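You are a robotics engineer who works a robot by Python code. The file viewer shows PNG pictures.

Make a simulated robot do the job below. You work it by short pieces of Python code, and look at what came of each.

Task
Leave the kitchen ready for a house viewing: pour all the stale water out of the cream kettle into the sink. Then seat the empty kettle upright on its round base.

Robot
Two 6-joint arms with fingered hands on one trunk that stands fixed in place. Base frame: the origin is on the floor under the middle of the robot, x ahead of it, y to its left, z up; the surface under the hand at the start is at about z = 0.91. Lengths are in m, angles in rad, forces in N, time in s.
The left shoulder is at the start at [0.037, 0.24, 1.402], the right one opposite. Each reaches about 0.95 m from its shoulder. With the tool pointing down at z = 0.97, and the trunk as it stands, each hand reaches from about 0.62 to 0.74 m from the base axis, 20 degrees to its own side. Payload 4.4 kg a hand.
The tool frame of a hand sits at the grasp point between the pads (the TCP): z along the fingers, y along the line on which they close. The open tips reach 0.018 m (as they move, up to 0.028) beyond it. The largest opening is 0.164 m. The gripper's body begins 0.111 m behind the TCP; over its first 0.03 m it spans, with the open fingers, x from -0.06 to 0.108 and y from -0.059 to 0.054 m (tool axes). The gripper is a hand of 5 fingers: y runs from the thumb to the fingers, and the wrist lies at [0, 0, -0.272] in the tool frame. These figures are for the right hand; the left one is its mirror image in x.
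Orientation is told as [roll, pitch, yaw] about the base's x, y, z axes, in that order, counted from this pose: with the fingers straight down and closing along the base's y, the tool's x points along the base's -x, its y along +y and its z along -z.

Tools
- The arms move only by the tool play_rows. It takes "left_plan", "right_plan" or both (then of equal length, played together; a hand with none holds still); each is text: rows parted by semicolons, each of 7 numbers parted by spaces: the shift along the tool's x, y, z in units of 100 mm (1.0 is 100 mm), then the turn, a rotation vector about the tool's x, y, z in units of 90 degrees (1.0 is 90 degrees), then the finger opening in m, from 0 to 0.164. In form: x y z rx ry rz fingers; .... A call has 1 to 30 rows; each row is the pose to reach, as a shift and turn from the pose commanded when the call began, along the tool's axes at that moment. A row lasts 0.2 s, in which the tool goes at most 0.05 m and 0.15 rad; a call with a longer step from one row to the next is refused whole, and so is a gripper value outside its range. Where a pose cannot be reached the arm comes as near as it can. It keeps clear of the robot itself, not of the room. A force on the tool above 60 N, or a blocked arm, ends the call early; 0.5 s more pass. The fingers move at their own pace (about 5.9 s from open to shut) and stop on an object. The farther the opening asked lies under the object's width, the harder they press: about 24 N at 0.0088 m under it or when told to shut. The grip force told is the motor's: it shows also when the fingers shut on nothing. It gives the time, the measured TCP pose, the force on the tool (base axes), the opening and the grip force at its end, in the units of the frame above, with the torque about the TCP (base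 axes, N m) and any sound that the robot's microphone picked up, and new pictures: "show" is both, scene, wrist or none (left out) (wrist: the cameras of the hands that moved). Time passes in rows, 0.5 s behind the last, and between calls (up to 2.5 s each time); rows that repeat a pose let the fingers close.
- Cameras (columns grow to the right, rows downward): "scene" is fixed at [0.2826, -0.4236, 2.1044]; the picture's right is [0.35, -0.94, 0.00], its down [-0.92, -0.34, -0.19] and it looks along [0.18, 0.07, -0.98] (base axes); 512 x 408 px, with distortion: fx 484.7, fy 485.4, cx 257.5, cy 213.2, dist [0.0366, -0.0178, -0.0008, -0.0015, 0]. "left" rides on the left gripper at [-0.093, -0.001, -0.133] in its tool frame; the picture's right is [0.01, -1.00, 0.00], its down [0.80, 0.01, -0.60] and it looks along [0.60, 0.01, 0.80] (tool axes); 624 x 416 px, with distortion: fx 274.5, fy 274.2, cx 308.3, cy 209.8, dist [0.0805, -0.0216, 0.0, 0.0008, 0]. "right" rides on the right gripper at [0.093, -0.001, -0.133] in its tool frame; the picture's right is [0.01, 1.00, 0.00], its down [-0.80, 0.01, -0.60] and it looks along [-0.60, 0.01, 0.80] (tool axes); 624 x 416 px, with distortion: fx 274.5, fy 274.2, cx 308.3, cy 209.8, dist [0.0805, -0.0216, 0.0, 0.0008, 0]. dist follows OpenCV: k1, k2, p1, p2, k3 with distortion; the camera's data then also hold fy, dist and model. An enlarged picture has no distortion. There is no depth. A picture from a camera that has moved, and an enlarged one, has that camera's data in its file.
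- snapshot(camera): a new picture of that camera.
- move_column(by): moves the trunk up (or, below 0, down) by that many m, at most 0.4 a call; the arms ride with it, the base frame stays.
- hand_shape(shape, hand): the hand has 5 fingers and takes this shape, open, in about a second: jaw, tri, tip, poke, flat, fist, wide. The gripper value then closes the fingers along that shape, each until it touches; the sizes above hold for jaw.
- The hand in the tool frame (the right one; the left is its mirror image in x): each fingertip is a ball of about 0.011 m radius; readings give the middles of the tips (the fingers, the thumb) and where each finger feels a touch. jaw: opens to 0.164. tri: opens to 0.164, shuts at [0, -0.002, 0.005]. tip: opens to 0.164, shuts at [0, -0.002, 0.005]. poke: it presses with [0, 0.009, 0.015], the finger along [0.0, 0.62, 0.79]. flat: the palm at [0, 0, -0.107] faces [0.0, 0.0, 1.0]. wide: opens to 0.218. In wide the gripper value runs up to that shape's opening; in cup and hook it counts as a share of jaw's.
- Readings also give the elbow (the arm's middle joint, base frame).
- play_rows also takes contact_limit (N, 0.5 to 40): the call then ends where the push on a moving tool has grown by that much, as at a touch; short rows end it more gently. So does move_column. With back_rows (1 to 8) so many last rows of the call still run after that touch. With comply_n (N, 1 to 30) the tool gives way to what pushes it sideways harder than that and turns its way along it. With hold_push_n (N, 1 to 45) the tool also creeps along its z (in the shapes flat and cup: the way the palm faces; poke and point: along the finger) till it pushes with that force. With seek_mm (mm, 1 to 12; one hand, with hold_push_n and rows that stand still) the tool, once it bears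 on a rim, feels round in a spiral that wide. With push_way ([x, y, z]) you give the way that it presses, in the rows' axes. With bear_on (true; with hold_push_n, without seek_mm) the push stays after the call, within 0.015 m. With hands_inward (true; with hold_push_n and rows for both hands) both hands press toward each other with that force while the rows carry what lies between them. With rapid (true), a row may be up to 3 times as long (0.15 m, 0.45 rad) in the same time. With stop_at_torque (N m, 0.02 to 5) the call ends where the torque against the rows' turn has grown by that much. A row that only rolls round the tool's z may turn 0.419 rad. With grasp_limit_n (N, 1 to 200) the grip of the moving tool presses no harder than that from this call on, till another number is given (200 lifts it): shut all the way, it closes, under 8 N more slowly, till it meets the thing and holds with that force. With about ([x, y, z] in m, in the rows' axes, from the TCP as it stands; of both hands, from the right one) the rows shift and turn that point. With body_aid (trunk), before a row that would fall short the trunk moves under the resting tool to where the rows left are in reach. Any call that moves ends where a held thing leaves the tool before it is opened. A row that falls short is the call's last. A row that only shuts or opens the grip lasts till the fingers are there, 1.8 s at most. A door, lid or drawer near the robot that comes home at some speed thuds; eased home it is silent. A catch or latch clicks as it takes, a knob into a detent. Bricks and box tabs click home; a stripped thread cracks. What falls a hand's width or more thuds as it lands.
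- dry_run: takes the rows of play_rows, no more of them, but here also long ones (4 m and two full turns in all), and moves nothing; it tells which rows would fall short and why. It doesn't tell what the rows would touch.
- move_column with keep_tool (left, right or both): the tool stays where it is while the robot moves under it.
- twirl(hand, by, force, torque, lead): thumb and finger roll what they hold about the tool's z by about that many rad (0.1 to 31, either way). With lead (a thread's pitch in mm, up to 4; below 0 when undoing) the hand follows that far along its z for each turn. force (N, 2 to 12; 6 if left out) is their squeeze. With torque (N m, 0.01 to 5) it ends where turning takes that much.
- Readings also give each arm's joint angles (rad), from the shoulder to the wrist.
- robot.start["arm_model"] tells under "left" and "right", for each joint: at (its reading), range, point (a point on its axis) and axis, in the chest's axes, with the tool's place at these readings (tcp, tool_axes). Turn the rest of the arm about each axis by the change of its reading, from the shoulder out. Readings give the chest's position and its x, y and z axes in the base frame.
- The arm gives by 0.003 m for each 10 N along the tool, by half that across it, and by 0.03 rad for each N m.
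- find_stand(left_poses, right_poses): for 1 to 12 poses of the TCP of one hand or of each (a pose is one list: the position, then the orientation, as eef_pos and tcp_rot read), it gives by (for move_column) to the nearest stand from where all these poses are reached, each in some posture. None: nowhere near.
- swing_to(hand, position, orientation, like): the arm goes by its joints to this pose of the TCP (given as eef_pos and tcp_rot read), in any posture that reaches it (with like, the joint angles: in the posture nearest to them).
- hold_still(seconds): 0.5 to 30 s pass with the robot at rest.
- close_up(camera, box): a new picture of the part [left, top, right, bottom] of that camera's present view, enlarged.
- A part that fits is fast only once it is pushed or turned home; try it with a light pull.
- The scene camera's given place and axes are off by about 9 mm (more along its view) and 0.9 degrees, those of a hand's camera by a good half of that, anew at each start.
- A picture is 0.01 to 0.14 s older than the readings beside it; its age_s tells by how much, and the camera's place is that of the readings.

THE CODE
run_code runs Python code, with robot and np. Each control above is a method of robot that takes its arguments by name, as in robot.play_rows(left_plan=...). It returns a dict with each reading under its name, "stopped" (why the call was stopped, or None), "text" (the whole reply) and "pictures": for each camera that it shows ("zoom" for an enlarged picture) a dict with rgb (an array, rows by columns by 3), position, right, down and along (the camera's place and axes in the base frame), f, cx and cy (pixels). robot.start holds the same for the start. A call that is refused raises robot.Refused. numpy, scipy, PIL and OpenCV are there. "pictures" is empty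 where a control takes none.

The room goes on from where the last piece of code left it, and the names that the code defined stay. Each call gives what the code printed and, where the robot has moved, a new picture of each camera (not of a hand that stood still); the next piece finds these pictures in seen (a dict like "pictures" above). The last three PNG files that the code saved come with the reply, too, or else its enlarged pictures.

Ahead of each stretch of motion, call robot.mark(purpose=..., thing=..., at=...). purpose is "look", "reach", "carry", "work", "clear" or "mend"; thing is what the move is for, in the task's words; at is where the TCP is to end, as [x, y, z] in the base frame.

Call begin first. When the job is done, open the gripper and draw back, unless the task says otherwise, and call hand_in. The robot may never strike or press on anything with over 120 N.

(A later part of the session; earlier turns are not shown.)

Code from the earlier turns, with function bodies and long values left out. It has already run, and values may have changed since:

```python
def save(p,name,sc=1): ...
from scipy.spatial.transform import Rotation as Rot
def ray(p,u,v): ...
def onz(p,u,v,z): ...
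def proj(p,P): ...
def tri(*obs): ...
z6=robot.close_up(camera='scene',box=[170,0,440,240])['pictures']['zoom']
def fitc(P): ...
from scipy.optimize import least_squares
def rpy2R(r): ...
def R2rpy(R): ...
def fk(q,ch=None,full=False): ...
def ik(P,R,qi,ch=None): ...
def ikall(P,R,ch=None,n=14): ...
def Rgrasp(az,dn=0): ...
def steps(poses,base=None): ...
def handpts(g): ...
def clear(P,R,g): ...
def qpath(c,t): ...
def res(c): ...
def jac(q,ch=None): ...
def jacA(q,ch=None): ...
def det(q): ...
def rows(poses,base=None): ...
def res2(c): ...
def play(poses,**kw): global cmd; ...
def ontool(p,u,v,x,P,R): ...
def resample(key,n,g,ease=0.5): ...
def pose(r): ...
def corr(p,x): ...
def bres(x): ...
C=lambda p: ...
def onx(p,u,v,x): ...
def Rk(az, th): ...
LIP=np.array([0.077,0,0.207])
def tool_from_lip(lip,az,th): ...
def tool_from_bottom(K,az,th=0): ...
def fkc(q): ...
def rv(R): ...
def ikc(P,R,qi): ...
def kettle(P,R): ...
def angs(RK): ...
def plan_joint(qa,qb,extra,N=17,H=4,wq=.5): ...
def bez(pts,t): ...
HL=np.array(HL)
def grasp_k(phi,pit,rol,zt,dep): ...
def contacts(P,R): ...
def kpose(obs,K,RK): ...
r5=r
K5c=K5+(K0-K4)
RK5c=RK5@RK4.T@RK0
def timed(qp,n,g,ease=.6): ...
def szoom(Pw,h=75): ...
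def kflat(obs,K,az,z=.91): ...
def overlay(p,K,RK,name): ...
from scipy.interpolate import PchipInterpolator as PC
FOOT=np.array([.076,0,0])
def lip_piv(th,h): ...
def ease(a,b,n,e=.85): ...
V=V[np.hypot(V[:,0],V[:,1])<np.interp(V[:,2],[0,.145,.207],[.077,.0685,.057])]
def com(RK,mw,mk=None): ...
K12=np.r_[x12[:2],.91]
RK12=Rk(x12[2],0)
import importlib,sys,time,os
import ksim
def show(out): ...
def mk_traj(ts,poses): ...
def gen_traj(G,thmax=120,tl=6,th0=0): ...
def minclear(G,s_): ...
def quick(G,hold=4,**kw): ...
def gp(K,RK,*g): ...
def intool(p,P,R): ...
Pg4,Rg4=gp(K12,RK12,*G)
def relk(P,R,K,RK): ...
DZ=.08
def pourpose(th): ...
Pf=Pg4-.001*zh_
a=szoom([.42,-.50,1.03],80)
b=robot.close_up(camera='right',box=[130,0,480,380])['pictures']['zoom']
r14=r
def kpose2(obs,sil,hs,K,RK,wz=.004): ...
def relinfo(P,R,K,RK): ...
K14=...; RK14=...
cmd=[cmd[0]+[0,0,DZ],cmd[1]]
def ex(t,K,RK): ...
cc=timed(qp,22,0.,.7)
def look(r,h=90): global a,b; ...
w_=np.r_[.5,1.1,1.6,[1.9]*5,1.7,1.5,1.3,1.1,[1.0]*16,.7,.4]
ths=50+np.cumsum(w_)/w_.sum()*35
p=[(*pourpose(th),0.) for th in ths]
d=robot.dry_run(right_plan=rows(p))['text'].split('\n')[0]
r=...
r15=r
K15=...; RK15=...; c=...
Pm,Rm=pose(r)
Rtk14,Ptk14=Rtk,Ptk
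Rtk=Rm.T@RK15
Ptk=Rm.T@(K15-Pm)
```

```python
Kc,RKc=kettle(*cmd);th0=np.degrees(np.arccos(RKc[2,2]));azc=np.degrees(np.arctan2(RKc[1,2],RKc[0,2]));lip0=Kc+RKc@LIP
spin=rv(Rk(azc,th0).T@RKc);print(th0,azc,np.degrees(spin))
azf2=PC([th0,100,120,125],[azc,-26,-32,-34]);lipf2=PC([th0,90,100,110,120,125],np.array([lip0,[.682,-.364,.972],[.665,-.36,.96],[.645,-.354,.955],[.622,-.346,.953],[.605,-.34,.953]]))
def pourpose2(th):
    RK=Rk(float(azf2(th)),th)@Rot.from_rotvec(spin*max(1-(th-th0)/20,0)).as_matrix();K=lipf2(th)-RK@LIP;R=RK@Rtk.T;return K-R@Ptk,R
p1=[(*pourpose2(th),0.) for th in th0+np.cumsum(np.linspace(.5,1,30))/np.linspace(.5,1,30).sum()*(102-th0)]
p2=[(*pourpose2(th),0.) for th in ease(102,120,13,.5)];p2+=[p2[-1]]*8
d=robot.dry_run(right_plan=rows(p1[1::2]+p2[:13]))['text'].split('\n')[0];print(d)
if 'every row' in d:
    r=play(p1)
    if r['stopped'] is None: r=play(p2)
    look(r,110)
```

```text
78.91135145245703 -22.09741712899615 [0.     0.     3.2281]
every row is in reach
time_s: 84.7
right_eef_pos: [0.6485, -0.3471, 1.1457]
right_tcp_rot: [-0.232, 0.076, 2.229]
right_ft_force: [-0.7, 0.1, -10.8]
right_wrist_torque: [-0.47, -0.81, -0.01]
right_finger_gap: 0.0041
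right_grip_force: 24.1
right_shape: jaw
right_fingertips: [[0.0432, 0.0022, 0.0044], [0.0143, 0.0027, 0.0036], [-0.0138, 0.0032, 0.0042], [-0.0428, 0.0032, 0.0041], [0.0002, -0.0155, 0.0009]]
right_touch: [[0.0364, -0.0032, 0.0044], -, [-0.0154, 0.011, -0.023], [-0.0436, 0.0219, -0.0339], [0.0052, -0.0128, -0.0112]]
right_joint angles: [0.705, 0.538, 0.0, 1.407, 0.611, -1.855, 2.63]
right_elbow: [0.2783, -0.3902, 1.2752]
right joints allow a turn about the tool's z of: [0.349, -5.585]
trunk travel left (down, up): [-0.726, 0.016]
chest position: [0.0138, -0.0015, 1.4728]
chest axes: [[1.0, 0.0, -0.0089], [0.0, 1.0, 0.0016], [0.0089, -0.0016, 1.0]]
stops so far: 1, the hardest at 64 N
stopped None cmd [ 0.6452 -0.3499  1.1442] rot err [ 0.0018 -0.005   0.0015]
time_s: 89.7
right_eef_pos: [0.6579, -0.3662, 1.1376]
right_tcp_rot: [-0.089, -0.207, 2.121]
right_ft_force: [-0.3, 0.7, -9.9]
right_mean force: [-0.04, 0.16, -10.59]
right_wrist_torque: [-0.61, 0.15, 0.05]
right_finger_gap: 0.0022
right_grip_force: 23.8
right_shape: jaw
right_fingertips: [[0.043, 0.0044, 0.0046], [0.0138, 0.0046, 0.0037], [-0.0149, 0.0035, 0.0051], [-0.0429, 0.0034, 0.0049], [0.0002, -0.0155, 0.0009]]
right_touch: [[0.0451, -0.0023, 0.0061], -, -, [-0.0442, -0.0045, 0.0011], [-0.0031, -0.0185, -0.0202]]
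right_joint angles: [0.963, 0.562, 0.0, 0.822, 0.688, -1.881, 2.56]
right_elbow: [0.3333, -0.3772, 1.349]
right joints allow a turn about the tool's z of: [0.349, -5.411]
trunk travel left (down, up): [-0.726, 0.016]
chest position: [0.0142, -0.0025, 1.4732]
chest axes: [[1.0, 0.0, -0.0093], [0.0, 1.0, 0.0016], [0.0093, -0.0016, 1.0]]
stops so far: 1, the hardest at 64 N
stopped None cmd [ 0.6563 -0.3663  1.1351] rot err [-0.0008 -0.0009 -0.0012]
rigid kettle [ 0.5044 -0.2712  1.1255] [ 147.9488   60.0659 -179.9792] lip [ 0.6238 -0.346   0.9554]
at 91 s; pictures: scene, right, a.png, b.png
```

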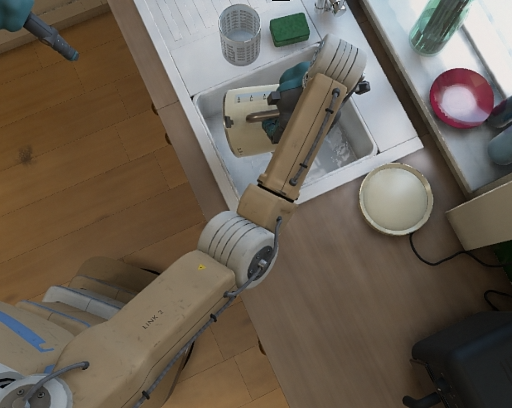

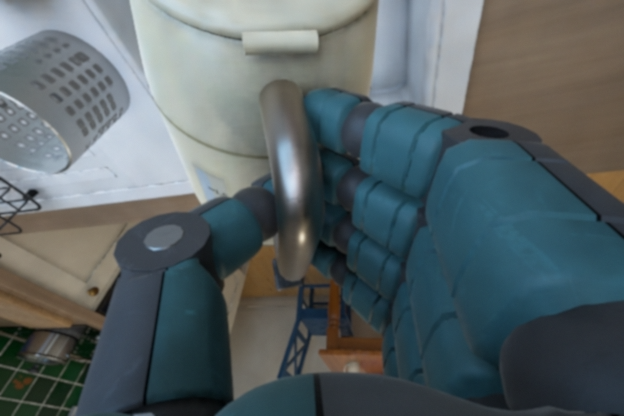

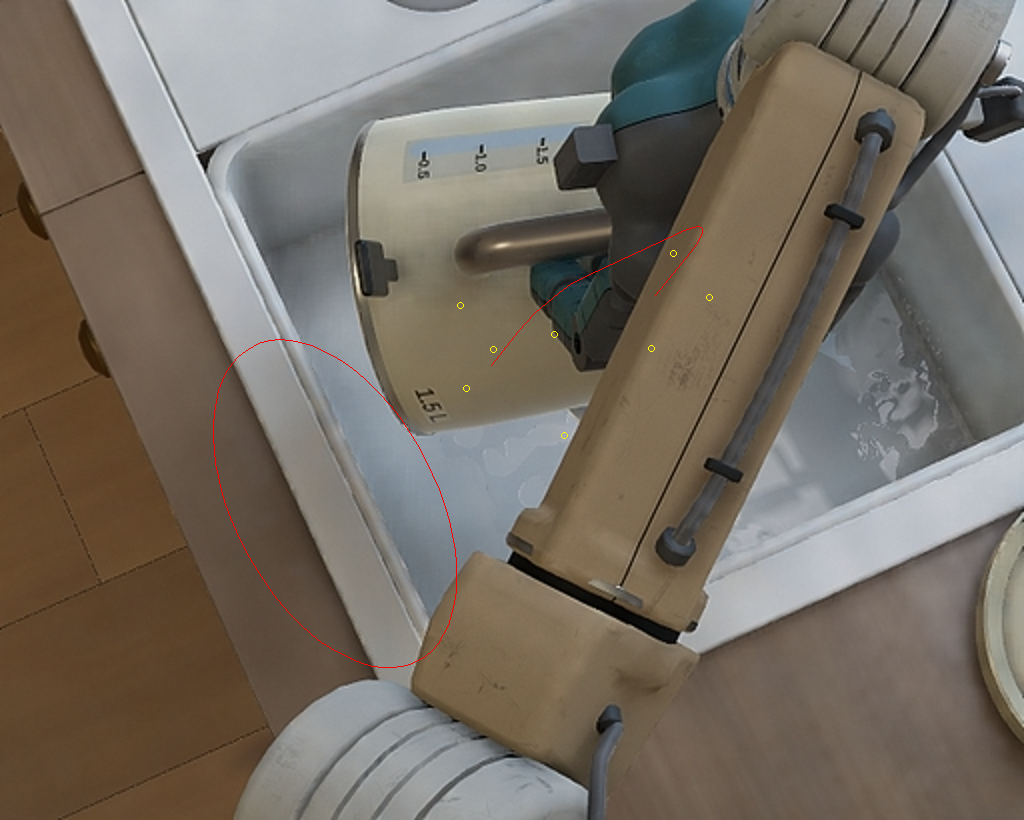

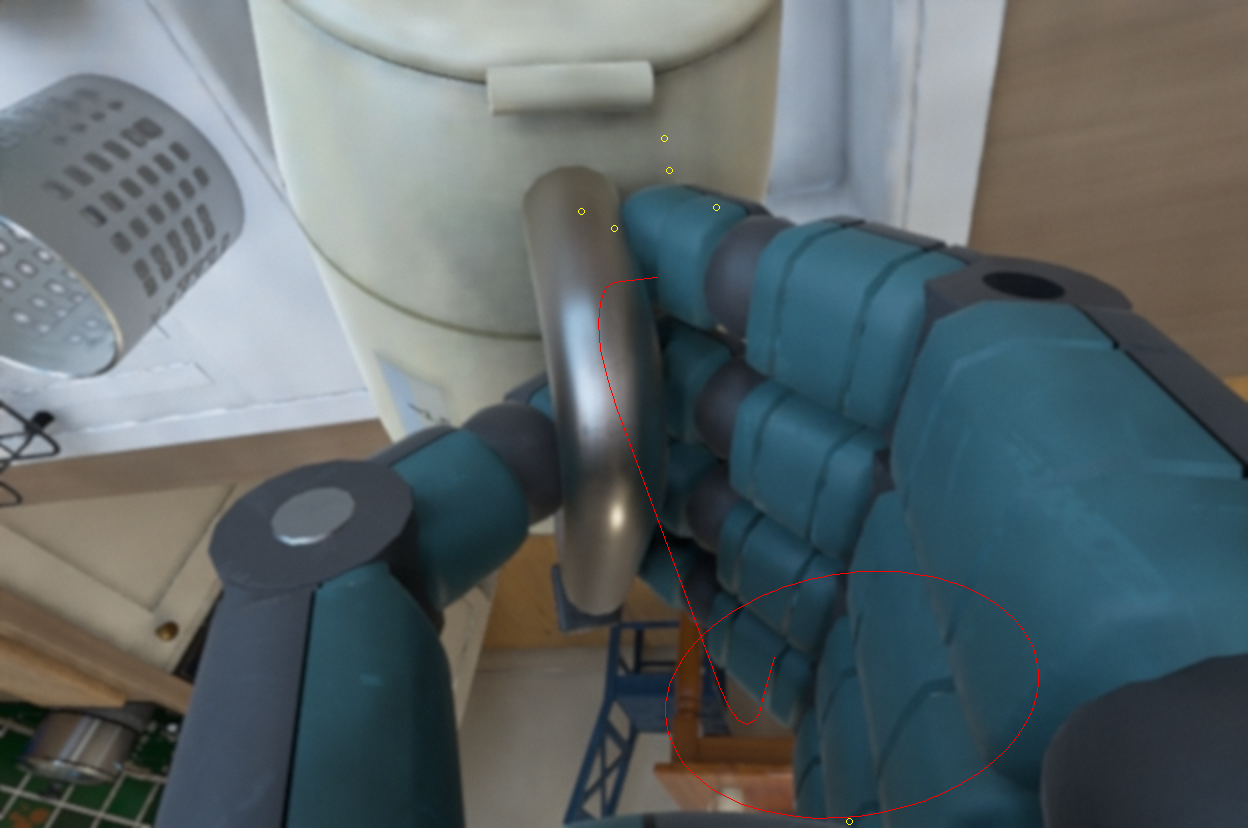

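```python
r16=r;a16=a;b16=b;Pm,Rm=pose(r)
RKg=Rk(-62,80);Kg=Pm+[0,0,.02]-RKg@[-.122,0,.14]
K16,RK16,c=kpose2([('hinge2',b,490,91),('hinge',b,652,83),('swB',b,559,628),('swA',b,620,620),('swB',a,358,243),('swA',a,364,294)],[(a,450,108),(a,590,95),(a,480,425),(a,570,409),(b,262,60),(b,340,310),(b,775,100)],[(b,523,210),(b,552,400),(b,560,570),(b,640,560),(a,520,221),(a,520,265),(a,600,208),(a,600,254),(a,455,252)],Kg,RKg,.05)
print(K16,c,'lip',K16+RK16@LIP,'foot',K16+RK16@FOOT,'az',np.degrees(np.arctan2(RK16[1,2],RK16[0,2])));relinfo(Pm,Rm,K16,RK16);overlay(a,K16,RK16,'a.png');overlay(b,K16,RK16,'b.png')
print('handle in tool',((K16+HL@RK16.T-Pm)@Rm)[[0,1,4,7,8,11,14]]);print('tips in kettle',(Pm+np.array(r['right_fingertips'])@Rm.T-K16)@RK16)
for th in(75,79,85,90,93,96,100):
    R_=Rk(0,th);print(th,[round((V@R_[2]<np.array([rl,0,ul])@R_[2]).sum()*.003**3*1e6) for rl,ul in((.057,.207),(.066,.16),(.075,.207))])
```

```text
[ 0.6554 -0.2415  1.0094] 19.51913309096753 lip [ 0.7635 -0.4337  0.9966] foot [ 0.6851 -0.2506  0.9401] az -66.91590236789541
 0.0 tilt  73.9 side  17.5 | phi -13.0 u_z -28.5 u_y   5.7 bar [-28. -13. -11.] s 0.0 F 0 mw 0.00 
handle in tool [[ 0.0528 -0.0196  0.0134]
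 [ 0.0371 -0.0124 -0.0182]
 [ 0.0221 -0.0096 -0.0298]
 [ 0.0031 -0.0099 -0.0275]
 [-0.0601 -0.0165  0.0045]
 [-0.0719 -0.0197  0.0192]
 [-0.0697 -0.0239  0.0378]]
tips in kettle [[-0.077  -0.0214  0.1825]
 [-0.092  -0.0211  0.1575]
 [-0.1046 -0.0201  0.1316]
 [-0.1184 -0.0197  0.1073]
 [-0.0971 -0.0008  0.1449]]
75 [745, 330, 387]
79 [558, 234, 235]
85 [311, 113, 64]
90 [150, 41, 0]
93 [63, 7, 0]
96 [12, 0, 0]
100 [0, 0, 0]
at 91 s; pictures: a.png, b.png
```

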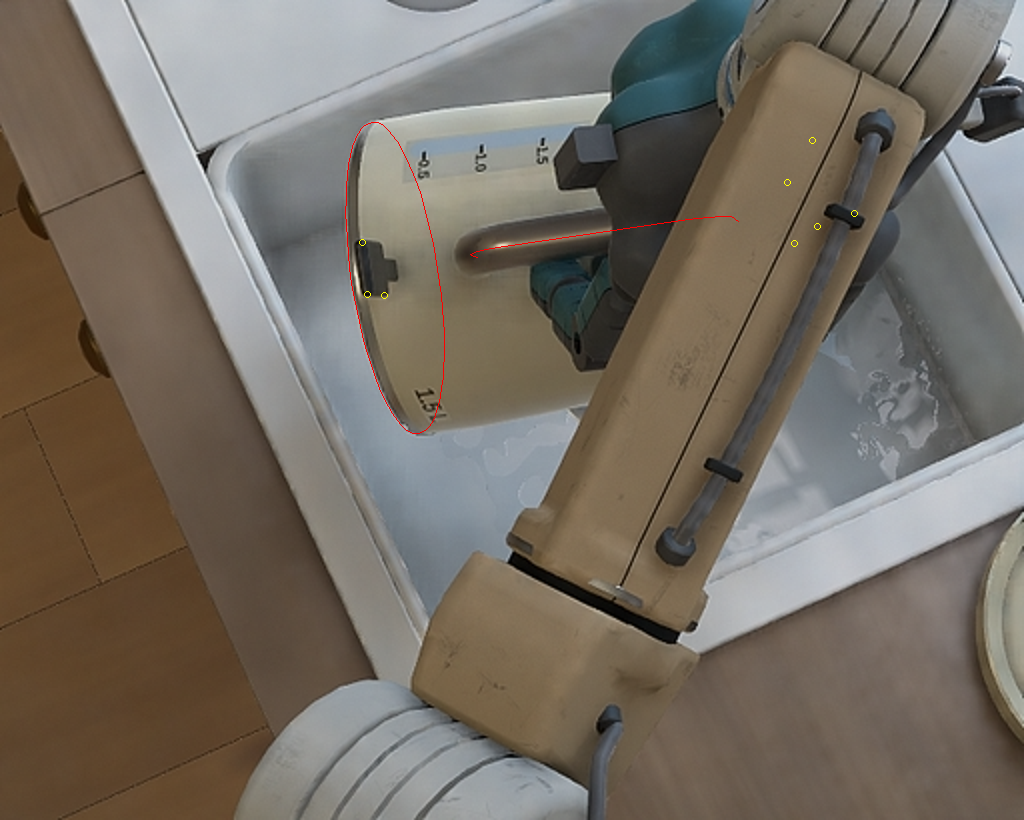

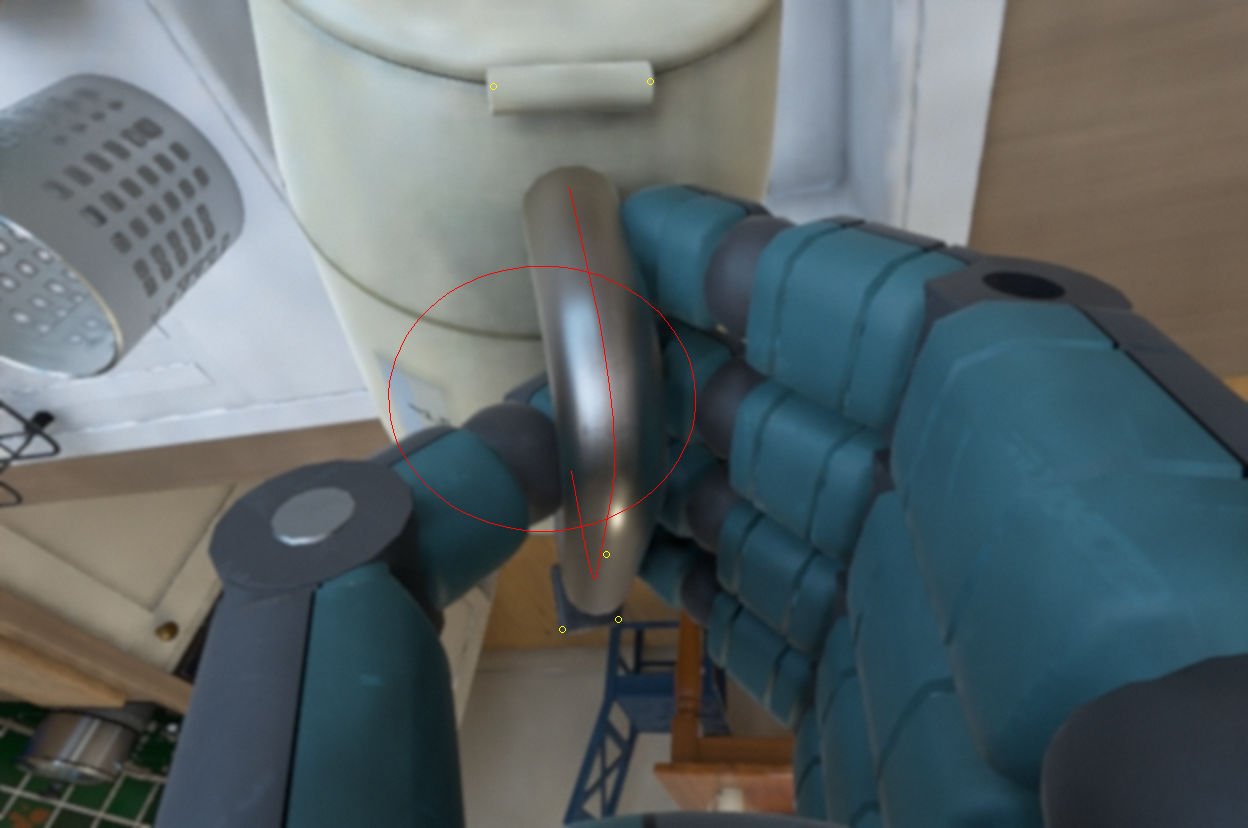

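```python
def rcom(x):
    c=np.array([x[0],0,x[1]]);o=[]
    for rr,K,RK,mw in((r16,K16,RK16,0),(r14,K14,RK14,.38),(r5,K5c,RK5c,.38),(r15,K15,RK15,.33)):
        cw=com(RK,mw,0)[0] if mw else c;P=pose(rr)[0]
        tq=np.cross(K+RK@c-P,[0,0,-10.5])+np.cross(K+RK@cw-P,[0,0,-9.81*mw]);o+=list((tq-rr['right_wrist_torque'])[:2])
    return o
sc_=least_squares(rcom,[-.01,.07]);print(sc_.x,np.round(sc_.fun,2))
t_=open('ksim.py').read().replace('mk*np.array([-.014,0,.09])','mk*CK').replace('def link(','CK=np.array([%f,0,%f])\ndef link('%tuple(sc_.x)).replace('np.array([.064,0,.207])@RK[2]','np.array([.072,0,.207])@RK[2]')
t_=t_.replace("np.outer(np.arange(-.05,.36,.004),[.7071,-.7071,0])","np.outer(np.arange(-.05,.36,.004),ED)").replace("NR=np.array([.7071,.7071,0]);","ED=np.array([.7071,-.7071,0]);NR=np.array([.7071,.7071,0]);")
open('ksim.py','w').write(t_);importlib.reload(ksim)
Pl=Pf+[0,0,DZ]
seq=[(0,(Pf,Rg4)),(3,(Pf,Rg4)),(4,(Pl,Rg4)),(4.8,(Pl,Rg4))]
def add(seq,rws,pause):
    t=seq[-1][0]
    for x in rws: t+=.2;seq.append((t,x[:2]))
    seq.append((t+pause,seq[-1][1]))
add(seq,cc,.6);add(seq,p,5.3);add(seq,p1,.8);add(seq,p2,2)
trA=mk_traj([x[0] for x in seq],[x[1] for x in seq])
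for mu_,cr in((.8,.0002),(.8,.00033),(.5,.0002)):
    print(mu_,cr);show(ksim.sim(trA,seq[-1][0],K12,RK12,mw=.38,mk=1.07,mu=mu_,creep=cr,every=2,s0=.03,smin=.007)[2:])
```

```text
[-0.0135  0.0722] [-0.05  0.05  0.03 -0.11  0.08  0.    0.    0.05]
Traceback (most recent call last):
  File "code75", line 11, in <module>
    open('ksim.py','w').write(t_);importlib.reload(ksim)
                                  ~~~~~~~~~~~~~~~~^^^^^^
ImportError: module ksim not in sys.modules
at 91 s; pictures: none, as the robot has not moved
```

```python
exec(t_,ksim.__dict__)
Pl=Pf+[0,0,DZ]
seq=[(0,(Pf,Rg4)),(3,(Pf,Rg4)),(4,(Pl,Rg4)),(4.8,(Pl,Rg4))]
def add(seq,rws,pause):
    t=seq[-1][0]
    for x in rws: t+=.2;seq.append((t,x[:2]))
    seq.append((t+pause,seq[-1][1]))
add(seq,cc,.6);add(seq,p,5.3);add(seq,p1,.8);add(seq,p2,2)
trA=mk_traj([x[0] for x in seq],[x[1] for x in seq])
for mu_,cr in((.8,.0002),(.8,.00033),(.5,.0002)):
    print(mu_,cr);show(ksim.sim(trA,seq[-1][0],K12,RK12,mw=.38,mk=1.07,mu=mu_,creep=cr,every=2,s0=.03,smin=.007)[2:])
```

```text
0.8 0.0002
 4.0 tilt   6.0 side  -0.2 | phi  13.1 u_z  20.0 u_y -17.3 bar [-16.   6. -28.] s 8.6 F 17 mw 0.38 1t 4B 4v Tv
 6.0 tilt  10.1 side   1.1 | phi  14.7 u_z  23.0 u_y -17.4 bar [-16.   6. -29.] s 7.3 F 24 mw 0.38 1t 2t 2v 3v 4B 4v Tv
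 8.0 tilt  38.4 side   7.2 | phi  16.9 u_z  23.5 u_y -18.3 bar [-16.   6. -30.] s 7.3 F 29 mw 0.38 1t 2t 2v 3v 4B 4v Tv
10.0 tilt  47.3 side   6.6 | phi  18.2 u_z  23.5 u_y -18.8 bar [-16.   6. -30.] s 7.3 F 29 mw 0.38 1t 2t 2v 3v 4B 4v Tv
12.0 tilt  63.2 side   5.3 | phi  18.6 u_z  23.1 u_y -19.2 bar [-16.   7. -30.] s 7.3 F 28 mw 0.38 1t 2t 2v 3v 4B 4v Tv
14.0 tilt  72.3 side   4.5 | phi  18.4 u_z  22.3 u_y -19.6 bar [-16.   7. -30.] s 7.3 F 26 mw 0.38 1t 2t 3v 4B 4v Tv
16.0 tilt  79.3 side   3.8 | phi  18.1 u_z  21.3 u_y -19.8 bar [-17.   7. -30.] s 7.3 F 24 mw 0.35 1t 2t 3v 4B 4v Tv
18.0 tilt  78.4 side   3.7 | phi  17.8 u_z  20.5 u_y -20.0 bar [-17.   6. -31.] s 7.0 F 23 mw 0.32 1t 2t 4B 4v Tv
20.0 tilt  77.5 side   3.7 | phi  17.5 u_z  19.5 u_y -20.0 bar [-18.   6. -31.] s 7.0 F 22 mw 0.31 1t 2t 4B 4v Tv
22.0 tilt  78.9 side   3.3 | phi  17.0 u_z  18.4 u_y -20.0 bar [-18.   6. -31.] s 7.0 F 21 mw 0.31 1t 2t 4B 4v Tv
24.0 tilt  84.6 side   2.7 | phi  16.0 u_z  17.2 u_y -19.7 bar [-19.   6. -31.] s 7.0 F 22 mw 0.23 1t 2t 4B 4v Tv
26.0 tilt  91.9 side   2.1 | phi  14.5 u_z  16.0 u_y -19.4 bar [-20.   6. -31.] s 7.0 F 20 mw 0.06 1t 2t 4B 4v Tv
28.0 tilt  96.4 side   2.0 | phi  13.4 u_z  14.6 u_y -19.1 bar [-20.   6. -31.] s 7.0 F 20 mw 0.00 1t 2t 4B 4v Tv
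30.0 tilt 109.8 side   1.2 | phi  12.0 u_z  12.5 u_y -18.7 bar [-22.   5. -31.] s 7.0 F 18 mw 0.00 1t 2t 4B 4v Tv
32.0 tilt 109.1 side   1.6 | phi  10.0 u_z   9.5 u_y -18.2 bar [-23.   5. -31.] s 7.0 F 15 mw 0.00 1t 4B 4v Tv
34.0 tilt 106.2 side   3.7 | phi   6.4 u_z   6.3 u_y -16.7 bar [-24.   4. -31.] s 7.0 F 12 mw 0.00 1t 4B 4v Tv
0.8 0.00033
 4.0 tilt   5.1 side  -0.5 | phi  13.0 u_z  19.1 u_y -17.8 bar [-16.   5. -29.] s 7.7 F 17 mw 0.38 1t 4B 4v Tv
 6.0 tilt  10.0 side   0.7 | phi  15.0 u_z  23.0 u_y -17.8 bar [-16.   6. -30.] s 7.0 F 26 mw 0.38 1t 2t 2v 3v 4B 4v Tv
 8.0 tilt  38.8 side   6.0 | phi  18.0 u_z  24.1 u_y -18.8 bar [-16.   6. -30.] s 7.0 F 30 mw 0.38 1t 2t 2v 3v 4B 4v Tv
10.0 tilt  47.5 side   5.2 | phi  19.5 u_z  24.0 u_y -19.4 bar [-16.   7. -31.] s 7.0 F 28 mw 0.38 1t 2t 2v 3v 4B 4v Tv
12.0 tilt  63.3 side   4.0 | phi  19.7 u_z  23.4 u_y -19.9 bar [-16.   7. -31.] s 7.0 F 26 mw 0.38 1t 2t 3v 4B 4v Tv
14.0 tilt  71.9 side   3.3 | phi  19.3 u_z  22.1 u_y -20.3 bar [-16.   7. -31.] s 7.0 F 24 mw 0.38 1t 2t 3v 4B 4v Tv
16.0 tilt  78.2 side   3.1 | phi  18.2 u_z  20.3 u_y -20.4 bar [-17.   6. -31.] s 7.0 F 22 mw 0.36 1t 2t 4B 4v Tv
18.0 tilt  76.7 side   3.2 | phi  17.6 u_z  18.7 u_y -20.4 bar [-18.   6. -31.] s 7.0 F 22 mw 0.35 1t 2t 4B 4v Tv
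20.0 tilt  75.6 side   4.1 | phi  16.5 u_z  17.4 u_y -19.9 bar [-19.   6. -31.] s 7.0 F 23 mw 0.35 1t 2t 4B 4v Tv
22.0 tilt  76.8 side   4.9 | phi  14.8 u_z  16.0 u_y -19.5 bar [-20.   6. -31.] s 7.0 F 22 mw 0.35 1t 2t 4B 4v Tv
24.0 tilt  81.8 side   4.4 | phi  13.4 u_z  14.2 u_y -19.0 bar [-21.   5. -31.] s 7.0 F 21 mw 0.30 1t 2t 4B 4v Tv
26.0 tilt  87.6 side   4.1 | phi  11.0 u_z  11.3 u_y -18.3 bar [-23.   5. -31.] s 7.0 F 18 mw 0.16 1t 2t 4B 4v Tv
28.0 tilt  90.3 side   4.8 | phi   8.4 u_z   8.0 u_y -17.1 bar [-24.   4. -31.] s 7.0 F 14 mw 0.02 1t 2t 4B 4v Tv
30.0 tilt 100.7 side   5.2 | phi   3.7 u_z   2.6 u_y -14.8 bar [-27.   3. -30.] s 7.0 F 9 mw 0.00 1t 4v Tv
32.0 tilt  91.5 side   5.5 | phi  -0.1 u_z  -9.2 u_y -11.6 bar [-30.  -1. -26.] s 7.0 F 8 mw 0.00 1t 4v Tv
34.0 tilt  81.7 side   7.1 | phi  -3.3 u_z -19.6 u_y  -7.3 bar [-32.  -4. -22.] s 7.0 F 4 mw 0.00 1B 1t 4v Tv
0.5 0.0002
 4.0 tilt   6.1 side  -0.6 | phi  13.4 u_z  20.1 u_y -17.7 bar [-16.   5. -29.] s 7.3 F 18 mw 0.38 1t 4B 4v Tv
 6.0 tilt   9.7 side   0.8 | phi  14.8 u_z  22.6 u_y -17.8 bar [-17.   6. -30.] s 7.0 F 25 mw 0.38 1t 2t 2v 3v 4B 4v Tv
 8.0 tilt  38.3 side   7.0 | phi  16.9 u_z  23.4 u_y -18.5 bar [-17.   6. -30.] s 7.0 F 29 mw 0.38 1t 2t 2v 3v 4B 4v Tv
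10.0 tilt  47.0 side   6.5 | phi  18.1 u_z  23.3 u_y -19.0 bar [-16.   6. -30.] s 7.0 F 29 mw 0.38 1t 2t 2v 3v 4B 4v Tv
12.0 tilt  62.9 side   5.2 | phi  18.5 u_z  22.8 u_y -19.3 bar [-16.   7. -30.] s 7.0 F 28 mw 0.38 1t 2t 3v 4B 4v Tv
14.0 tilt  72.0 side   4.5 | phi  18.3 u_z  22.0 u_y -19.7 bar [-17.   7. -30.] s 7.0 F 26 mw 0.38 1t 2t 3v 4B 4v Tv
16.0 tilt  78.9 side   3.8 | phi  17.9 u_z  20.9 u_y -20.0 bar [-17.   6. -31.] s 7.0 F 24 mw 0.36 1t 2t 3v 4B 4v Tv
18.0 tilt  77.9 side   3.7 | phi  17.6 u_z  19.9 u_y -20.0 bar [-17.   6. -31.] s 7.0 F 22 mw 0.33 1t 2t 4B 4v Tv
20.0 tilt  76.9 side   3.7 | phi  17.3 u_z  18.9 u_y -20.0 bar [-18.   6. -31.] s 7.0 F 21 mw 0.33 1t 2t 4B 4v Tv
22.0 tilt  78.5 side   3.6 | phi  16.6 u_z  17.9 u_y -19.9 bar [-19.   6. -31.] s 7.0 F 23 mw 0.32 1t 2t 4B 4v Tv
24.0 tilt  84.1 side   3.2 | phi  15.5 u_z  16.7 u_y -19.5 bar [-20.   6. -31.] s 7.0 F 22 mw 0.25 1t 2t 4B 4v Tv
26.0 tilt  91.5 side   2.4 | phi  14.0 u_z  15.5 u_y -19.2 bar [-20.   6. -31.] s 7.0 F 20 mw 0.07 1t 2t 4B 4v Tv
28.0 tilt  95.8 side   2.3 | phi  12.8 u_z  13.9 u_y -18.9 bar [-21.   5. -31.] s 7.0 F 19 mw 0.00 1t 2t 4B 4v Tv
30.0 tilt 108.5 side   2.3 | phi  10.2 u_z  11.1 u_y -18.2 bar [-22.   5. -31.] s 7.0 F 16 mw 0.00 1t 4B 4v Tv
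32.0 tilt  97.3 side   8.4 | phi  -1.9 u_z  -3.5 u_y -10.7 bar [-27.   1. -26.] s 7.0 F 13 mw 0.00 1t 4v Tv
34.0 tilt  71.0 side  18.9 | phi -14.6 u_z -31.5 u_y   6.6 bar [-34. -10. -11.] s 7.0 F 13 mw 0.00 1B 1t 4v Tv
at 91 s; pictures: none, as the robot has not moved
```

```python
print([onz(C(z6),u/2,v/2,.915).round(4) for u,v in((150,378),(215,520),(292,676),(300,705),(350,700),(700,540))])
ksim.ED=np.array([.7071,.7071,0]);ksim.NR=np.array([.7071,-.7071,0]);ksim.E0=np.array([.488,-.335,.915])
P16,R16=pose(r16);Rt16=R16.T@RK16;Pt16=R16.T@(K16-P16);Rt15,Pt15=Rtk,Ptk
GP=np.array([-.115,0,.15]);CT=np.array([.077,0,.035])
def blend(w,Ra=Rt16,Pa=Pt16,Rb=Rtk14,Pb=Ptk14):
    Rr=Rot.from_rotvec(rv(Rb@Ra.T)*w).as_matrix()@Ra;g=(Pa+Ra@GP)*(1-w)+(Pb+Rb@GP)*w
    return Rr,g-Rr@GP
def tool_ct(ct,az,th,sp,w,pt=CT):
    RK=Rk(az,th)@Rot.from_euler('z',sp,degrees=True).as_matrix();K=np.array(ct)-RK@pt;Rr,Pp_=blend(w);R=RK@Rr.T;return K-R@Pp_,R
sp0=np.degrees(rv(Rk(-66.9,73.9).T@RK16))[2];ct0=K16+RK16@CT;print(sp0,ct0)
ct1=np.array([.562,-.261,.916])
keys=np.array([np.r_[ct0,-66.9,73.9,sp0,0],np.r_[(ct0[:2]+ct1[:2])/2,.95,-57,73.9,sp0,0],np.r_[ct1[:2],.93,-49,73.9,sp0,0],np.r_[ct1,-48,77,sp0*.9,.1],np.r_[ct1,-47,95,sp0*.4,.6],np.r_[ct1,-46,112,0,.95]])
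kf=PC([0,1.2,2.2,3,4.5,6],keys)
drain=[(*tool_ct(k[:3],*k[3:]),0.) for k in kf(ease(0,6,30,.3))]
q=np.array(r16['right_joint angles'])
for P,R,g in drain[2::3]: q,e=ikc(P,R,q);print(P,q.round(2),round(e,4))
keys2=np.array([keys[-1],np.r_[ct1,-46,90,0,1],np.r_[ct1+[-.005,-.01,.03],-42,70,0,1],np.r_[ct1+[-.01,-.04,.055],-32,45,0,1],np.r_[ct1+[.02,-.15,.08],-30,15,0,1]])
kf2=PC([0,1.2,2.2,3.4,5],keys2);back=[(*tool_ct(k[:3],*k[3:]),0.) for k in kf2(ease(0,5,25,.5))]
seq=[(0,(P16,R16)),(.3,(P16,R16))];add(seq,drain,3);add(seq,back,8)
trB=mk_traj([x[0] for x in seq],[x[1] for x in seq])
for mu_,cr in((.5,.0002),(.7,.0003)):
    o=ksim.sim(trB,seq[-1][0],K16,RK16,mw=.01,mk=1.07,mu=mu_,creep=cr,every=1,s0=.008,smin=.007);print(mu_,cr)
    for x in o: print(x['Fh'].round(0),end=' ');show([x])
```

```text
[array([ 0.6888, -0.1304,  0.915 ]), array([ 0.6019, -0.2166,  0.915 ]), array([ 0.511 , -0.3121,  0.915 ]), array([ 0.4928, -0.3252,  0.915 ]), array([ 0.509 , -0.3581,  0.915 ]), array([ 0.7138, -0.56  ,  0.915 ])]
18.247687119962308 [ 0.6987 -0.2817  0.9489]
[ 0.6404 -0.3652  1.1384] [ 0.93  0.56  0.    0.89  0.7  -1.92  2.52] 0.0
[ 0.618  -0.3631  1.1387] [ 0.86  0.58  0.    1.02  0.74 -1.98  2.51] 0.0
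[ 0.5832 -0.3589  1.135 ] [ 0.75  0.6   0.    1.2   0.81 -2.01  2.49] 0.0131
[ 0.5494 -0.354   1.1181] [ 0.62  0.62  0.    1.36  0.87 -2.01  2.47] 0.0211
[ 0.5624 -0.3564  1.1031] [ 0.64  0.59  0.    1.33  0.81 -2.    2.5 ] 0.0
[ 0.5931 -0.3634  1.0953] [ 0.64  0.59  0.    1.31  0.78 -1.88  2.62] 0.0
[ 0.6283 -0.3719  1.0797] [ 0.66  0.56  0.    1.23  0.7  -1.75  2.73] 0.0
[ 0.6522 -0.3775  1.0644] [ 0.7   0.53  0.    1.12  0.62 -1.67  2.78] 0.0
[ 0.6702 -0.3813  1.0496] [ 0.75  0.5   0.    1.    0.56 -1.61  2.8 ] 0.0
[ 0.6843 -0.3839  1.0356] [ 0.8   0.48  0.    0.87  0.52 -1.54  2.8 ] 0.0
0.5 0.0002
[  8.  11. -27.]  0.0 tilt  73.4 side  18.0 | phi -13.5 u_z -29.0 u_y   6.1 bar [-30. -11. -13.] s 7.9 F 5 mw 0.01 Tv
[  0.  -0. -11.]  1.0 tilt  72.4 side  18.3 | phi -14.0 u_z -30.1 u_y   6.0 bar [-31.  -9. -13.] s 7.0 F 13 mw 0.01 1B 1t 4v Tv
[  0.   0. -11.]  2.0 tilt  72.2 side  18.6 | phi -14.3 u_z -30.3 u_y   6.3 bar [-31.  -9. -13.] s 7.0 F 13 mw 0.01 1B 1t 4v Tv
[-1. -3.  1.]  3.0 tilt  72.0 side  19.1 | phi -14.2 u_z -30.0 u_y   6.0 bar [-31.  -9. -13.] s 7.0 F 16 mw 0.01 1B 1t 4v EF ER Tv
[-0.  0. -4.]  4.0 tilt  83.3 side  13.3 | phi  -4.2 u_z -12.1 u_y  -8.3 bar [-29.  -2. -25.] s 7.0 F 2 mw 0.01 1t 4v ER Tv
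[-1. -4.  8.]  5.0 tilt  96.7 side   5.8 | phi   8.4 u_z   7.3 u_y -17.7 bar [-21.   2. -32.] s 7.0 F 10 mw 0.00 1t 4B ER Tv
[ 6. -9. 20.]  6.0 tilt 106.8 side   0.6 | phi  17.4 u_z  19.1 u_y -19.7 bar [-14.   2. -32.] s 7.0 F 14 mw 0.00 1t 4B ER Tv
[ 14. -10.  16.]  7.0 tilt 109.7 side   0.2 | phi  19.1 u_z  22.3 u_y -20.3 bar [-11.   3. -31.] s 7.0 F 8 mw 0.00 1t 4B 4l 4v ER Tv
[12. -9. 13.]  8.0 tilt 110.2 side   0.0 | phi  19.5 u_z  22.7 u_y -20.1 bar [-11.   3. -31.] s 7.0 F 11 mw 0.00 1t 4B 4l 4v ER Tv
[10. -7. 10.]  9.0 tilt 110.5 side  -0.1 | phi  19.8 u_z  23.0 u_y -19.9 bar [-11.   3. -31.] s 7.0 F 11 mw 0.00 1t 4B 4l 4v ER Tv
[ 4. -3. 13.] 10.0 tilt 103.5 side  -0.3 | phi  21.6 u_z  24.6 u_y -19.7 bar [-10.   3. -30.] s 7.0 F 15 mw 0.00 1t 4B 4l ER Tv
[ 0.  3. -7.] 11.0 tilt  85.2 side   0.7 | phi  22.9 u_z  26.2 u_y -19.9 bar [-10.   4. -30.] s 7.0 F 10 mw 0.00 1t 4B 4l 4v ER Tv
[  0.  -0. -11.] 12.0 tilt  55.1 side   1.1 | phi  23.9 u_z  25.3 u_y -19.8 bar [-11.   4. -30.] s 7.0 F 25 mw 0.00 1t 4B 4l 4v Tv
[  0.   0. -11.] 13.0 tilt  29.8 side   2.6 | phi  23.9 u_z  25.6 u_y -19.7 bar [-11.   4. -30.] s 7.0 F 24 mw 0.00 1t 4B 4l 4v Tv
[ -0.   0. -10.] 14.0 tilt  16.8 side   2.9 | phi  24.0 u_z  26.3 u_y -19.8 bar [-12.   5. -30.] s 7.0 F 23 mw 0.00 1t 4B 4l 4v Tv
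[  0.   0. -10.] 15.0 tilt  15.1 side   2.5 | phi  24.5 u_z  27.3 u_y -19.8 bar [-12.   5. -31.] s 7.0 F 21 mw 0.00 1t 4B 4l 4v Tv
[  0.   0. -10.] 16.0 tilt  15.7 side   2.1 | phi  25.0 u_z  28.1 u_y -19.9 bar [-12.   6. -31.] s 7.0 F 23 mw 0.00 1t 2t 2v 4B 4l 4v Tv
[  0.   0. -10.] 17.0 tilt  16.2 side   1.6 | phi  25.4 u_z  28.7 u_y -20.0 bar [-12.   6. -32.] s 7.0 F 23 mw 0.00 1t 2t 2v 4B 4l 4v Tv
[  0.   0. -10.] 18.0 tilt  16.6 side   1.3 | phi  25.9 u_z  29.2 u_y -20.1 bar [-12.   6. -32.] s 7.0 F 24 mw 0.00 1t 2t 2v 4B 4l 4v Tv
[  0.   0. -10.] 19.0 tilt  16.9 side   1.0 | phi  26.2 u_z  29.5 u_y -20.2 bar [-12.   6. -32.] s 7.0 F 23 mw 0.00 1t 2t 2v 4B 4l 4v Tv
[  0.   0. -10.] 20.0 tilt  17.2 side   0.7 | phi  26.6 u_z  29.9 u_y -20.2 bar [-12.   6. -32.] s 7.0 F 23 mw 0.00 1t 2t 2v 4B 4l Tv
[  0.   0. -10.] 21.0 tilt  17.5 side   0.4 | phi  27.1 u_z  30.2 u_y -20.3 bar [-12.   6. -32.] s 7.0 F 23 mw 0.00 1t 2t 2v 4B 4l Tv
[  0.  -0. -10.] 22.0 tilt  17.7 side   0.2 | phi  27.6 u_z  30.5 u_y -20.3 bar [-12.   6. -32.] s 7.0 F 23 mw 0.00 1t 2t 2v 4B 4l Tv
0.7 0.0003
[  8.  11. -27.]  0.0 tilt  73.4 side  18.0 | phi -13.5 u_z -29.0 u_y   6.1 bar [-30. -11. -13.] s 7.9 F 5 mw 0.01 Tv
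[  0.  -0. -11.]  1.0 tilt  72.4 side  18.3 | phi -14.0 u_z -30.1 u_y   5.9 bar [-31.  -9. -13.] s 7.0 F 13 mw 0.01 1B 1t 4v Tv
[  0.   0. -11.]  2.0 tilt  72.1 side  18.7 | phi -14.4 u_z -30.4 u_y   6.3 bar [-31.  -9. -13.] s 7.0 F 13 mw 0.01 1B 1t 4v Tv
[-1. -3.  3.]  3.0 tilt  71.9 side  19.2 | phi -14.3 u_z -30.1 u_y   6.1 bar [-31.  -9. -13.] s 7.0 F 16 mw 0.01 1B 1t 4v EF ER Tv
[-0.  0. -4.]  4.0 tilt  83.3 side  13.5 | phi  -4.3 u_z -12.2 u_y  -8.2 bar [-29.  -2. -25.] s 7.0 F 2 mw 0.01 1t 4v ER Tv
[-4. -2.  9.]  5.0 tilt  96.4 side   4.8 | phi   9.1 u_z   6.7 u_y -16.6 bar [-23.   0. -33.] s 7.0 F 15 mw 0.00 1t 4B ER Tv
[  5. -11.  26.]  6.0 tilt 105.4 side  -1.7 | phi  18.4 u_z  17.3 u_y -17.7 bar [-17.  -0. -34.] s 7.0 F 18 mw 0.00 1t 4B ER Tv
[ 17. -12.  22.]  7.0 tilt 108.9 side   1.2 | phi  17.9 u_z  21.5 u_y -20.9 bar [-13.   4. -33.] s 7.0 F 0 mw 0.00 1t 4B 4v ER Tv
[ 14. -10.  15.]  8.0 tilt 109.8 side   0.8 | phi  18.7 u_z  22.4 u_y -20.5 bar [-12.   4. -32.] s 7.0 F 7 mw 0.00 1t 4B 4l 4v ER Tv
[11. -7. 11.]  9.0 tilt 110.4 side   0.5 | phi  19.2 u_z  23.0 u_y -20.2 bar [-12.   4. -31.] s 7.0 F 9 mw 0.00 1t 4B 4l 4v ER Tv
[ 6. -4. 13.] 10.0 tilt 103.6 side   0.3 | phi  21.0 u_z  24.7 u_y -19.9 bar [-12.   4. -31.] s 7.0 F 13 mw 0.00 1t 4B 4l 4v ER Tv
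[ 1.  3. -8.] 11.0 tilt  85.5 side   1.2 | phi  22.5 u_z  26.4 u_y -20.0 bar [-11.   5. -31.] s 7.0 F 12 mw 0.00 1t 4B 4l 4v ER Tv
[  0.  -0. -11.] 12.0 tilt  55.5 side   1.4 | phi  23.6 u_z  25.7 u_y -19.9 bar [-12.   5. -30.] s 7.0 F 24 mw 0.00 1t 4B 4l 4v Tv
[  0.   0. -11.] 13.0 tilt  30.3 side   2.7 | phi  23.5 u_z  26.2 u_y -19.8 bar [-13.   6. -31.] s 7.0 F 23 mw 0.00 1t 2t 4B 4l 4v Tv
[ -0.   0. -10.] 14.0 tilt  17.4 side   2.7 | phi  23.7 u_z  27.0 u_y -19.8 bar [-13.   6. -31.] s 7.0 F 23 mw 0.00 1t 2t 2v 4B 4l 4v Tv
[  0.   0. -10.] 15.0 tilt  15.4 side   2.3 | phi  24.3 u_z  27.8 u_y -20.0 bar [-13.   6. -32.] s 7.0 F 24 mw 0.00 1t 2t 2v 4B 4l 4v Tv
[  0.   0. -10.] 16.0 tilt  15.8 side   1.8 | phi  24.8 u_z  28.3 u_y -20.1 bar [-13.   7. -32.] s 7.0 F 24 mw 0.00 1t 2t 2v 4B 4l 4v Tv
[  0.   0. -10.] 17.0 tilt  16.2 side   1.5 | phi  25.3 u_z  28.7 u_y -20.2 bar [-13.   7. -32.] s 7.0 F 24 mw 0.00 1t 2t 2v 4B 4l 4v Tv
[  0.   0. -10.] 18.0 tilt  16.5 side   1.1 | phi  25.9 u_z  29.2 u_y -20.3 bar [-12.   7. -32.] s 7.0 F 23 mw 0.00 1t 2t 2v 4B 4l 4v Tv
[  0.   0. -10.] 19.0 tilt  16.9 side   0.7 | phi  26.4 u_z  29.6 u_y -20.4 bar [-12.   7. -32.] s 7.0 F 23 mw 0.00 1t 2t 2v 4B 4l 4v Tv
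[  0.   0. -10.] 20.0 tilt  17.4 side   0.3 | phi  27.1 u_z  30.2 u_y -20.4 bar [-12.   6. -33.] s 7.0 F 23 mw 0.00 1t 2t 2v 4B 4l 4v Tv
[  0.   0. -10.] 21.0 tilt  17.5 side   0.2 | phi  27.6 u_z  30.3 u_y -20.3 bar [-12.   6. -33.] s 7.0 F 23 mw 0.00 1t 2t 2v 4B 4l Tv
[  0.   0. -10.] 22.0 tilt  17.8 side   0.1 | phi  28.0 u_z  30.6 u_y -20.2 bar [-12.   6. -33.] s 7.0 F 23 mw 0.00 1t 2t 2v 4B 4l Tv
at 91 s; pictures: none, as the robot has not moved
```

```python
ct1=np.array([.559,-.259,.916]);CT=np.array([.077,0,.04])
def tool_ct(ct,az,th,sp,w):
    RK=Rk(az,th)@Rot.from_euler('z',sp,degrees=True).as_matrix();K=np.array(ct)-RK@CT;Rr,Pp_=blend(w);R=RK@Rr.T;return K-R@Pp_,R
ct0=K16+RK16@CT
keys=np.array([np.r_[ct0,-66.9,73.9,sp0,0],np.r_[(ct0[:2]+ct1[:2])/2,.952,-58,71,sp0,0],np.r_[ct1[:2],.943,-51,69,sp0,0],np.r_[ct1[:2],.925,-49,75,sp0*.85,.12],np.r_[ct1+[.001,-.001,.003],-47,95,sp0*.35,.58],np.r_[ct1+[.003,-.003,.005],-46,114,0,.93]])
kf=PC([0,1,2,3,4.5,6],keys)
drain=[(*tool_ct(k[:3],*k[3:]),0.) for k in kf(ease(0,6,30,.3))]
dcm=cmd[0]-P16;drain_c=[(P+dcm,R,g) for P,R,g in drain]
print(steps(drain_c).max(0),robot.dry_run(right_plan=rows(drain_c))['text'].split('\n')[0])
keys2=np.array([keys[-1],np.r_[ct1+[0,0,.002],-46,90,0,1],np.r_[ct1+[-.005,-.01,.03],-42,70,0,1],np.r_[ct1+[-.01,-.04,.06],-32,45,0,1],np.r_[ct1+[.02,-.15,.085],-30,15,0,1]])
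kf2=PC([0,1.2,2.2,3.4,5],keys2);back=[(*tool_ct(k[:3],*k[3:]),0.) for k in kf2(ease(0,5,25,.5))]
for mu_,cr,e in((.5,.0002,[0,0,0]),(.5,.0002,[0,0,.006]),(.5,.0003,[.006,-.006,.005]),(.7,.0003,[0,0,-.004]),(.5,.0002,[-.005,.005,0]),(.35,.0003,[0,0,.003])):
    seq=[(0,(P16,R16)),(.3,(P16,R16))];add(seq,[(P+np.array(e)*min(i/8,1),R) for i,(P,R,g) in enumerate(drain)],4.5);add(seq,[(P+e,R) for P,R,g in back],4)
    o=ksim.sim(mk_traj([x[0] for x in seq],[x[1] for x in seq]),seq[-1][0],K16,RK16,mw=.01,mk=1.07,mu=mu_,creep=cr,every=.5,s0=.008,smin=.007);print(mu_,cr,e,'maxF',max(np.linalg.norm(x['Fh']) for x in o[1:]).round(0))
    for x in (o[13],o[21],o[-1]): print(x['Fh'].round(0),'foot past rim %.3f'%((x['K']+x['RK']@FOOT-ksim.E0)@ksim.NR),end=' ');show([x])
```

```text
[0.0188 0.0595] right hand would fall short: row 6, 7, 8, 9, 10, 11, 12, 13, 14, 15 (row 6: joint 5 at its end (1 is at the shoulder); short by 0.004 m and 0.0 rad; another posture of the arm reaches the last pose; with body_aid the robot looks for a place from which the rows are in reach)
0.5 0.0002 [0, 0, 0] maxF 32.0
[ 7. -8. 12.] foot past rim -0.015  6.5 tilt 109.6 side  -0.2 | phi  16.3 u_z  18.3 u_y -17.2 bar [ -6.  -1. -28.] s 7.0 F 15 mw 0.00 1t 4B 4l ER Tv
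[ 6. -6.  6.] foot past rim -0.017 10.5 tilt 110.4 side  -0.4 | phi  16.8 u_z  19.1 u_y -16.9 bar [ -5.  -1. -27.] s 7.0 F 21 mw 0.00 1t 4B 4l 4v ER Tv
[  0.   0. -10.] foot past rim 0.116 19.5 tilt  13.1 side   5.4 | phi  23.0 u_z  23.7 u_y -18.2 bar [ -7.   1. -27.] s 7.0 F 27 mw 0.00 1t 4B 4l 4v Tv
0.5 0.0002 [0, 0, 0.006] maxF 23.0
[ 6. -7. 11.] foot past rim -0.006  6.5 tilt 106.7 side   0.4 | phi  14.2 u_z  15.2 u_y -16.7 bar [ -6.  -2. -28.] s 7.0 F 12 mw 0.00 1t 4B 4l ER Tv
[ 4. -4.  4.] foot past rim -0.008 10.5 tilt 107.5 side   0.3 | phi  14.5 u_z  15.9 u_y -16.3 bar [ -5.  -1. -27.] s 7.0 F 18 mw 0.00 1t 4B 4l 4v ER Tv
[  0.   0. -10.] foot past rim 0.120 19.5 tilt  12.0 side   7.0 | phi  21.2 u_z  21.4 u_y -17.8 bar [ -7.  -0. -27.] s 7.0 F 26 mw 0.00 1t 4B 4l 4v Tv
0.5 0.0003 [0.006, -0.006, 0.005] maxF 26.0
[ 5. -6.  8.] foot past rim -0.005  6.5 tilt 106.2 side   1.6 | phi  13.7 u_z  15.2 u_y -19.4 bar [-13.   2. -30.] s 7.0 F 12 mw 0.00 1t 4B 4v ER Tv
[ 3. -3.  1.] foot past rim -0.007 10.5 tilt 107.0 side   1.4 | phi  14.1 u_z  16.0 u_y -19.0 bar [-12.   2. -29.] s 7.0 F 19 mw 0.00 1t 4B 4l 4v ER Tv
[ -0.   0. -10.] foot past rim 0.119 19.5 tilt  13.7 side   3.1 | phi  23.1 u_z  25.8 u_y -20.0 bar [-13.   6. -31.] s 7.0 F 21 mw 0.00 1t 2t 4B 4l 4v Tv
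0.7 0.0003 [0, 0, -0.004] maxF 37.0
[ 11. -10.  18.] foot past rim -0.019  6.5 tilt 110.8 side  -0.2 | phi  17.2 u_z  19.7 u_y -17.9 bar [ -6.  -1. -29.] s 7.0 F 10 mw 0.00 1t 4B 4l ER Tv
[ 6. -5.  7.] foot past rim -0.022 10.5 tilt 112.4 side  -1.0 | phi  18.5 u_z  21.2 u_y -17.1 bar [ -5.  -0. -26.] s 7.0 F 19 mw 0.00 1t 4B 4l 4v ER Tv
[  0.  -0. -10.] foot past rim 0.106 19.5 tilt  16.3 side   3.4 | phi  25.5 u_z  28.0 u_y -18.4 bar [ -8.   3. -28.] s 7.0 F 28 mw 0.00 1t 4B 4l Tv
0.5 0.0002 [-0.005, 0.005, 0] maxF 33.0
[  8. -11.  18.] foot past rim -0.017  6.5 tilt 110.0 side  -3.0 | phi  18.1 u_z  18.0 u_y -13.5 bar [ -1.  -4. -26.] s 7.0 F 17 mw 0.00 1t 4B 4l ER Tv
[  8. -10.  13.] foot past rim -0.020 10.5 tilt 111.1 side  -2.3 | phi  17.9 u_z  19.2 u_y -13.6 bar [ -1.  -3. -24.] s 7.0 F 20 mw 0.00 1t 4B 4l ER Tv
[  0.   0. -10.] foot past rim 0.112 19.5 tilt  12.8 side   8.4 | phi  19.9 u_z  21.1 u_y -16.6 bar [ -5.  -1. -25.] s 7.0 F 28 mw 0.00 1t 4B 4l 4v Tv
0.35 0.0003 [0, 0, 0.003] maxF 24.0
[ 6. -7. 10.] foot past rim -0.012  6.5 tilt 108.4 side   0.4 | phi  15.1 u_z  17.0 u_y -17.2 bar [ -6.  -1. -28.] s 7.0 F 16 mw 0.00 1t 4B 4l 4v ER Tv
[ 4. -4.  3.] foot past rim -0.014 10.5 tilt 109.2 side   0.1 | phi  15.7 u_z  17.8 u_y -16.6 bar [ -6.  -1. -26.] s 7.0 F 22 mw 0.00 1t 4B 4l 4v ER Tv
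[  0.   0. -10.] foot past rim 0.114 19.5 tilt  13.3 side   4.6 | phi  23.2 u_z  24.4 u_y -18.8 bar [ -9.   2. -28.] s 7.0 F 26 mw 0.00 1t 4B 4l 4v Tv
at 93 s; pictures: scene
```

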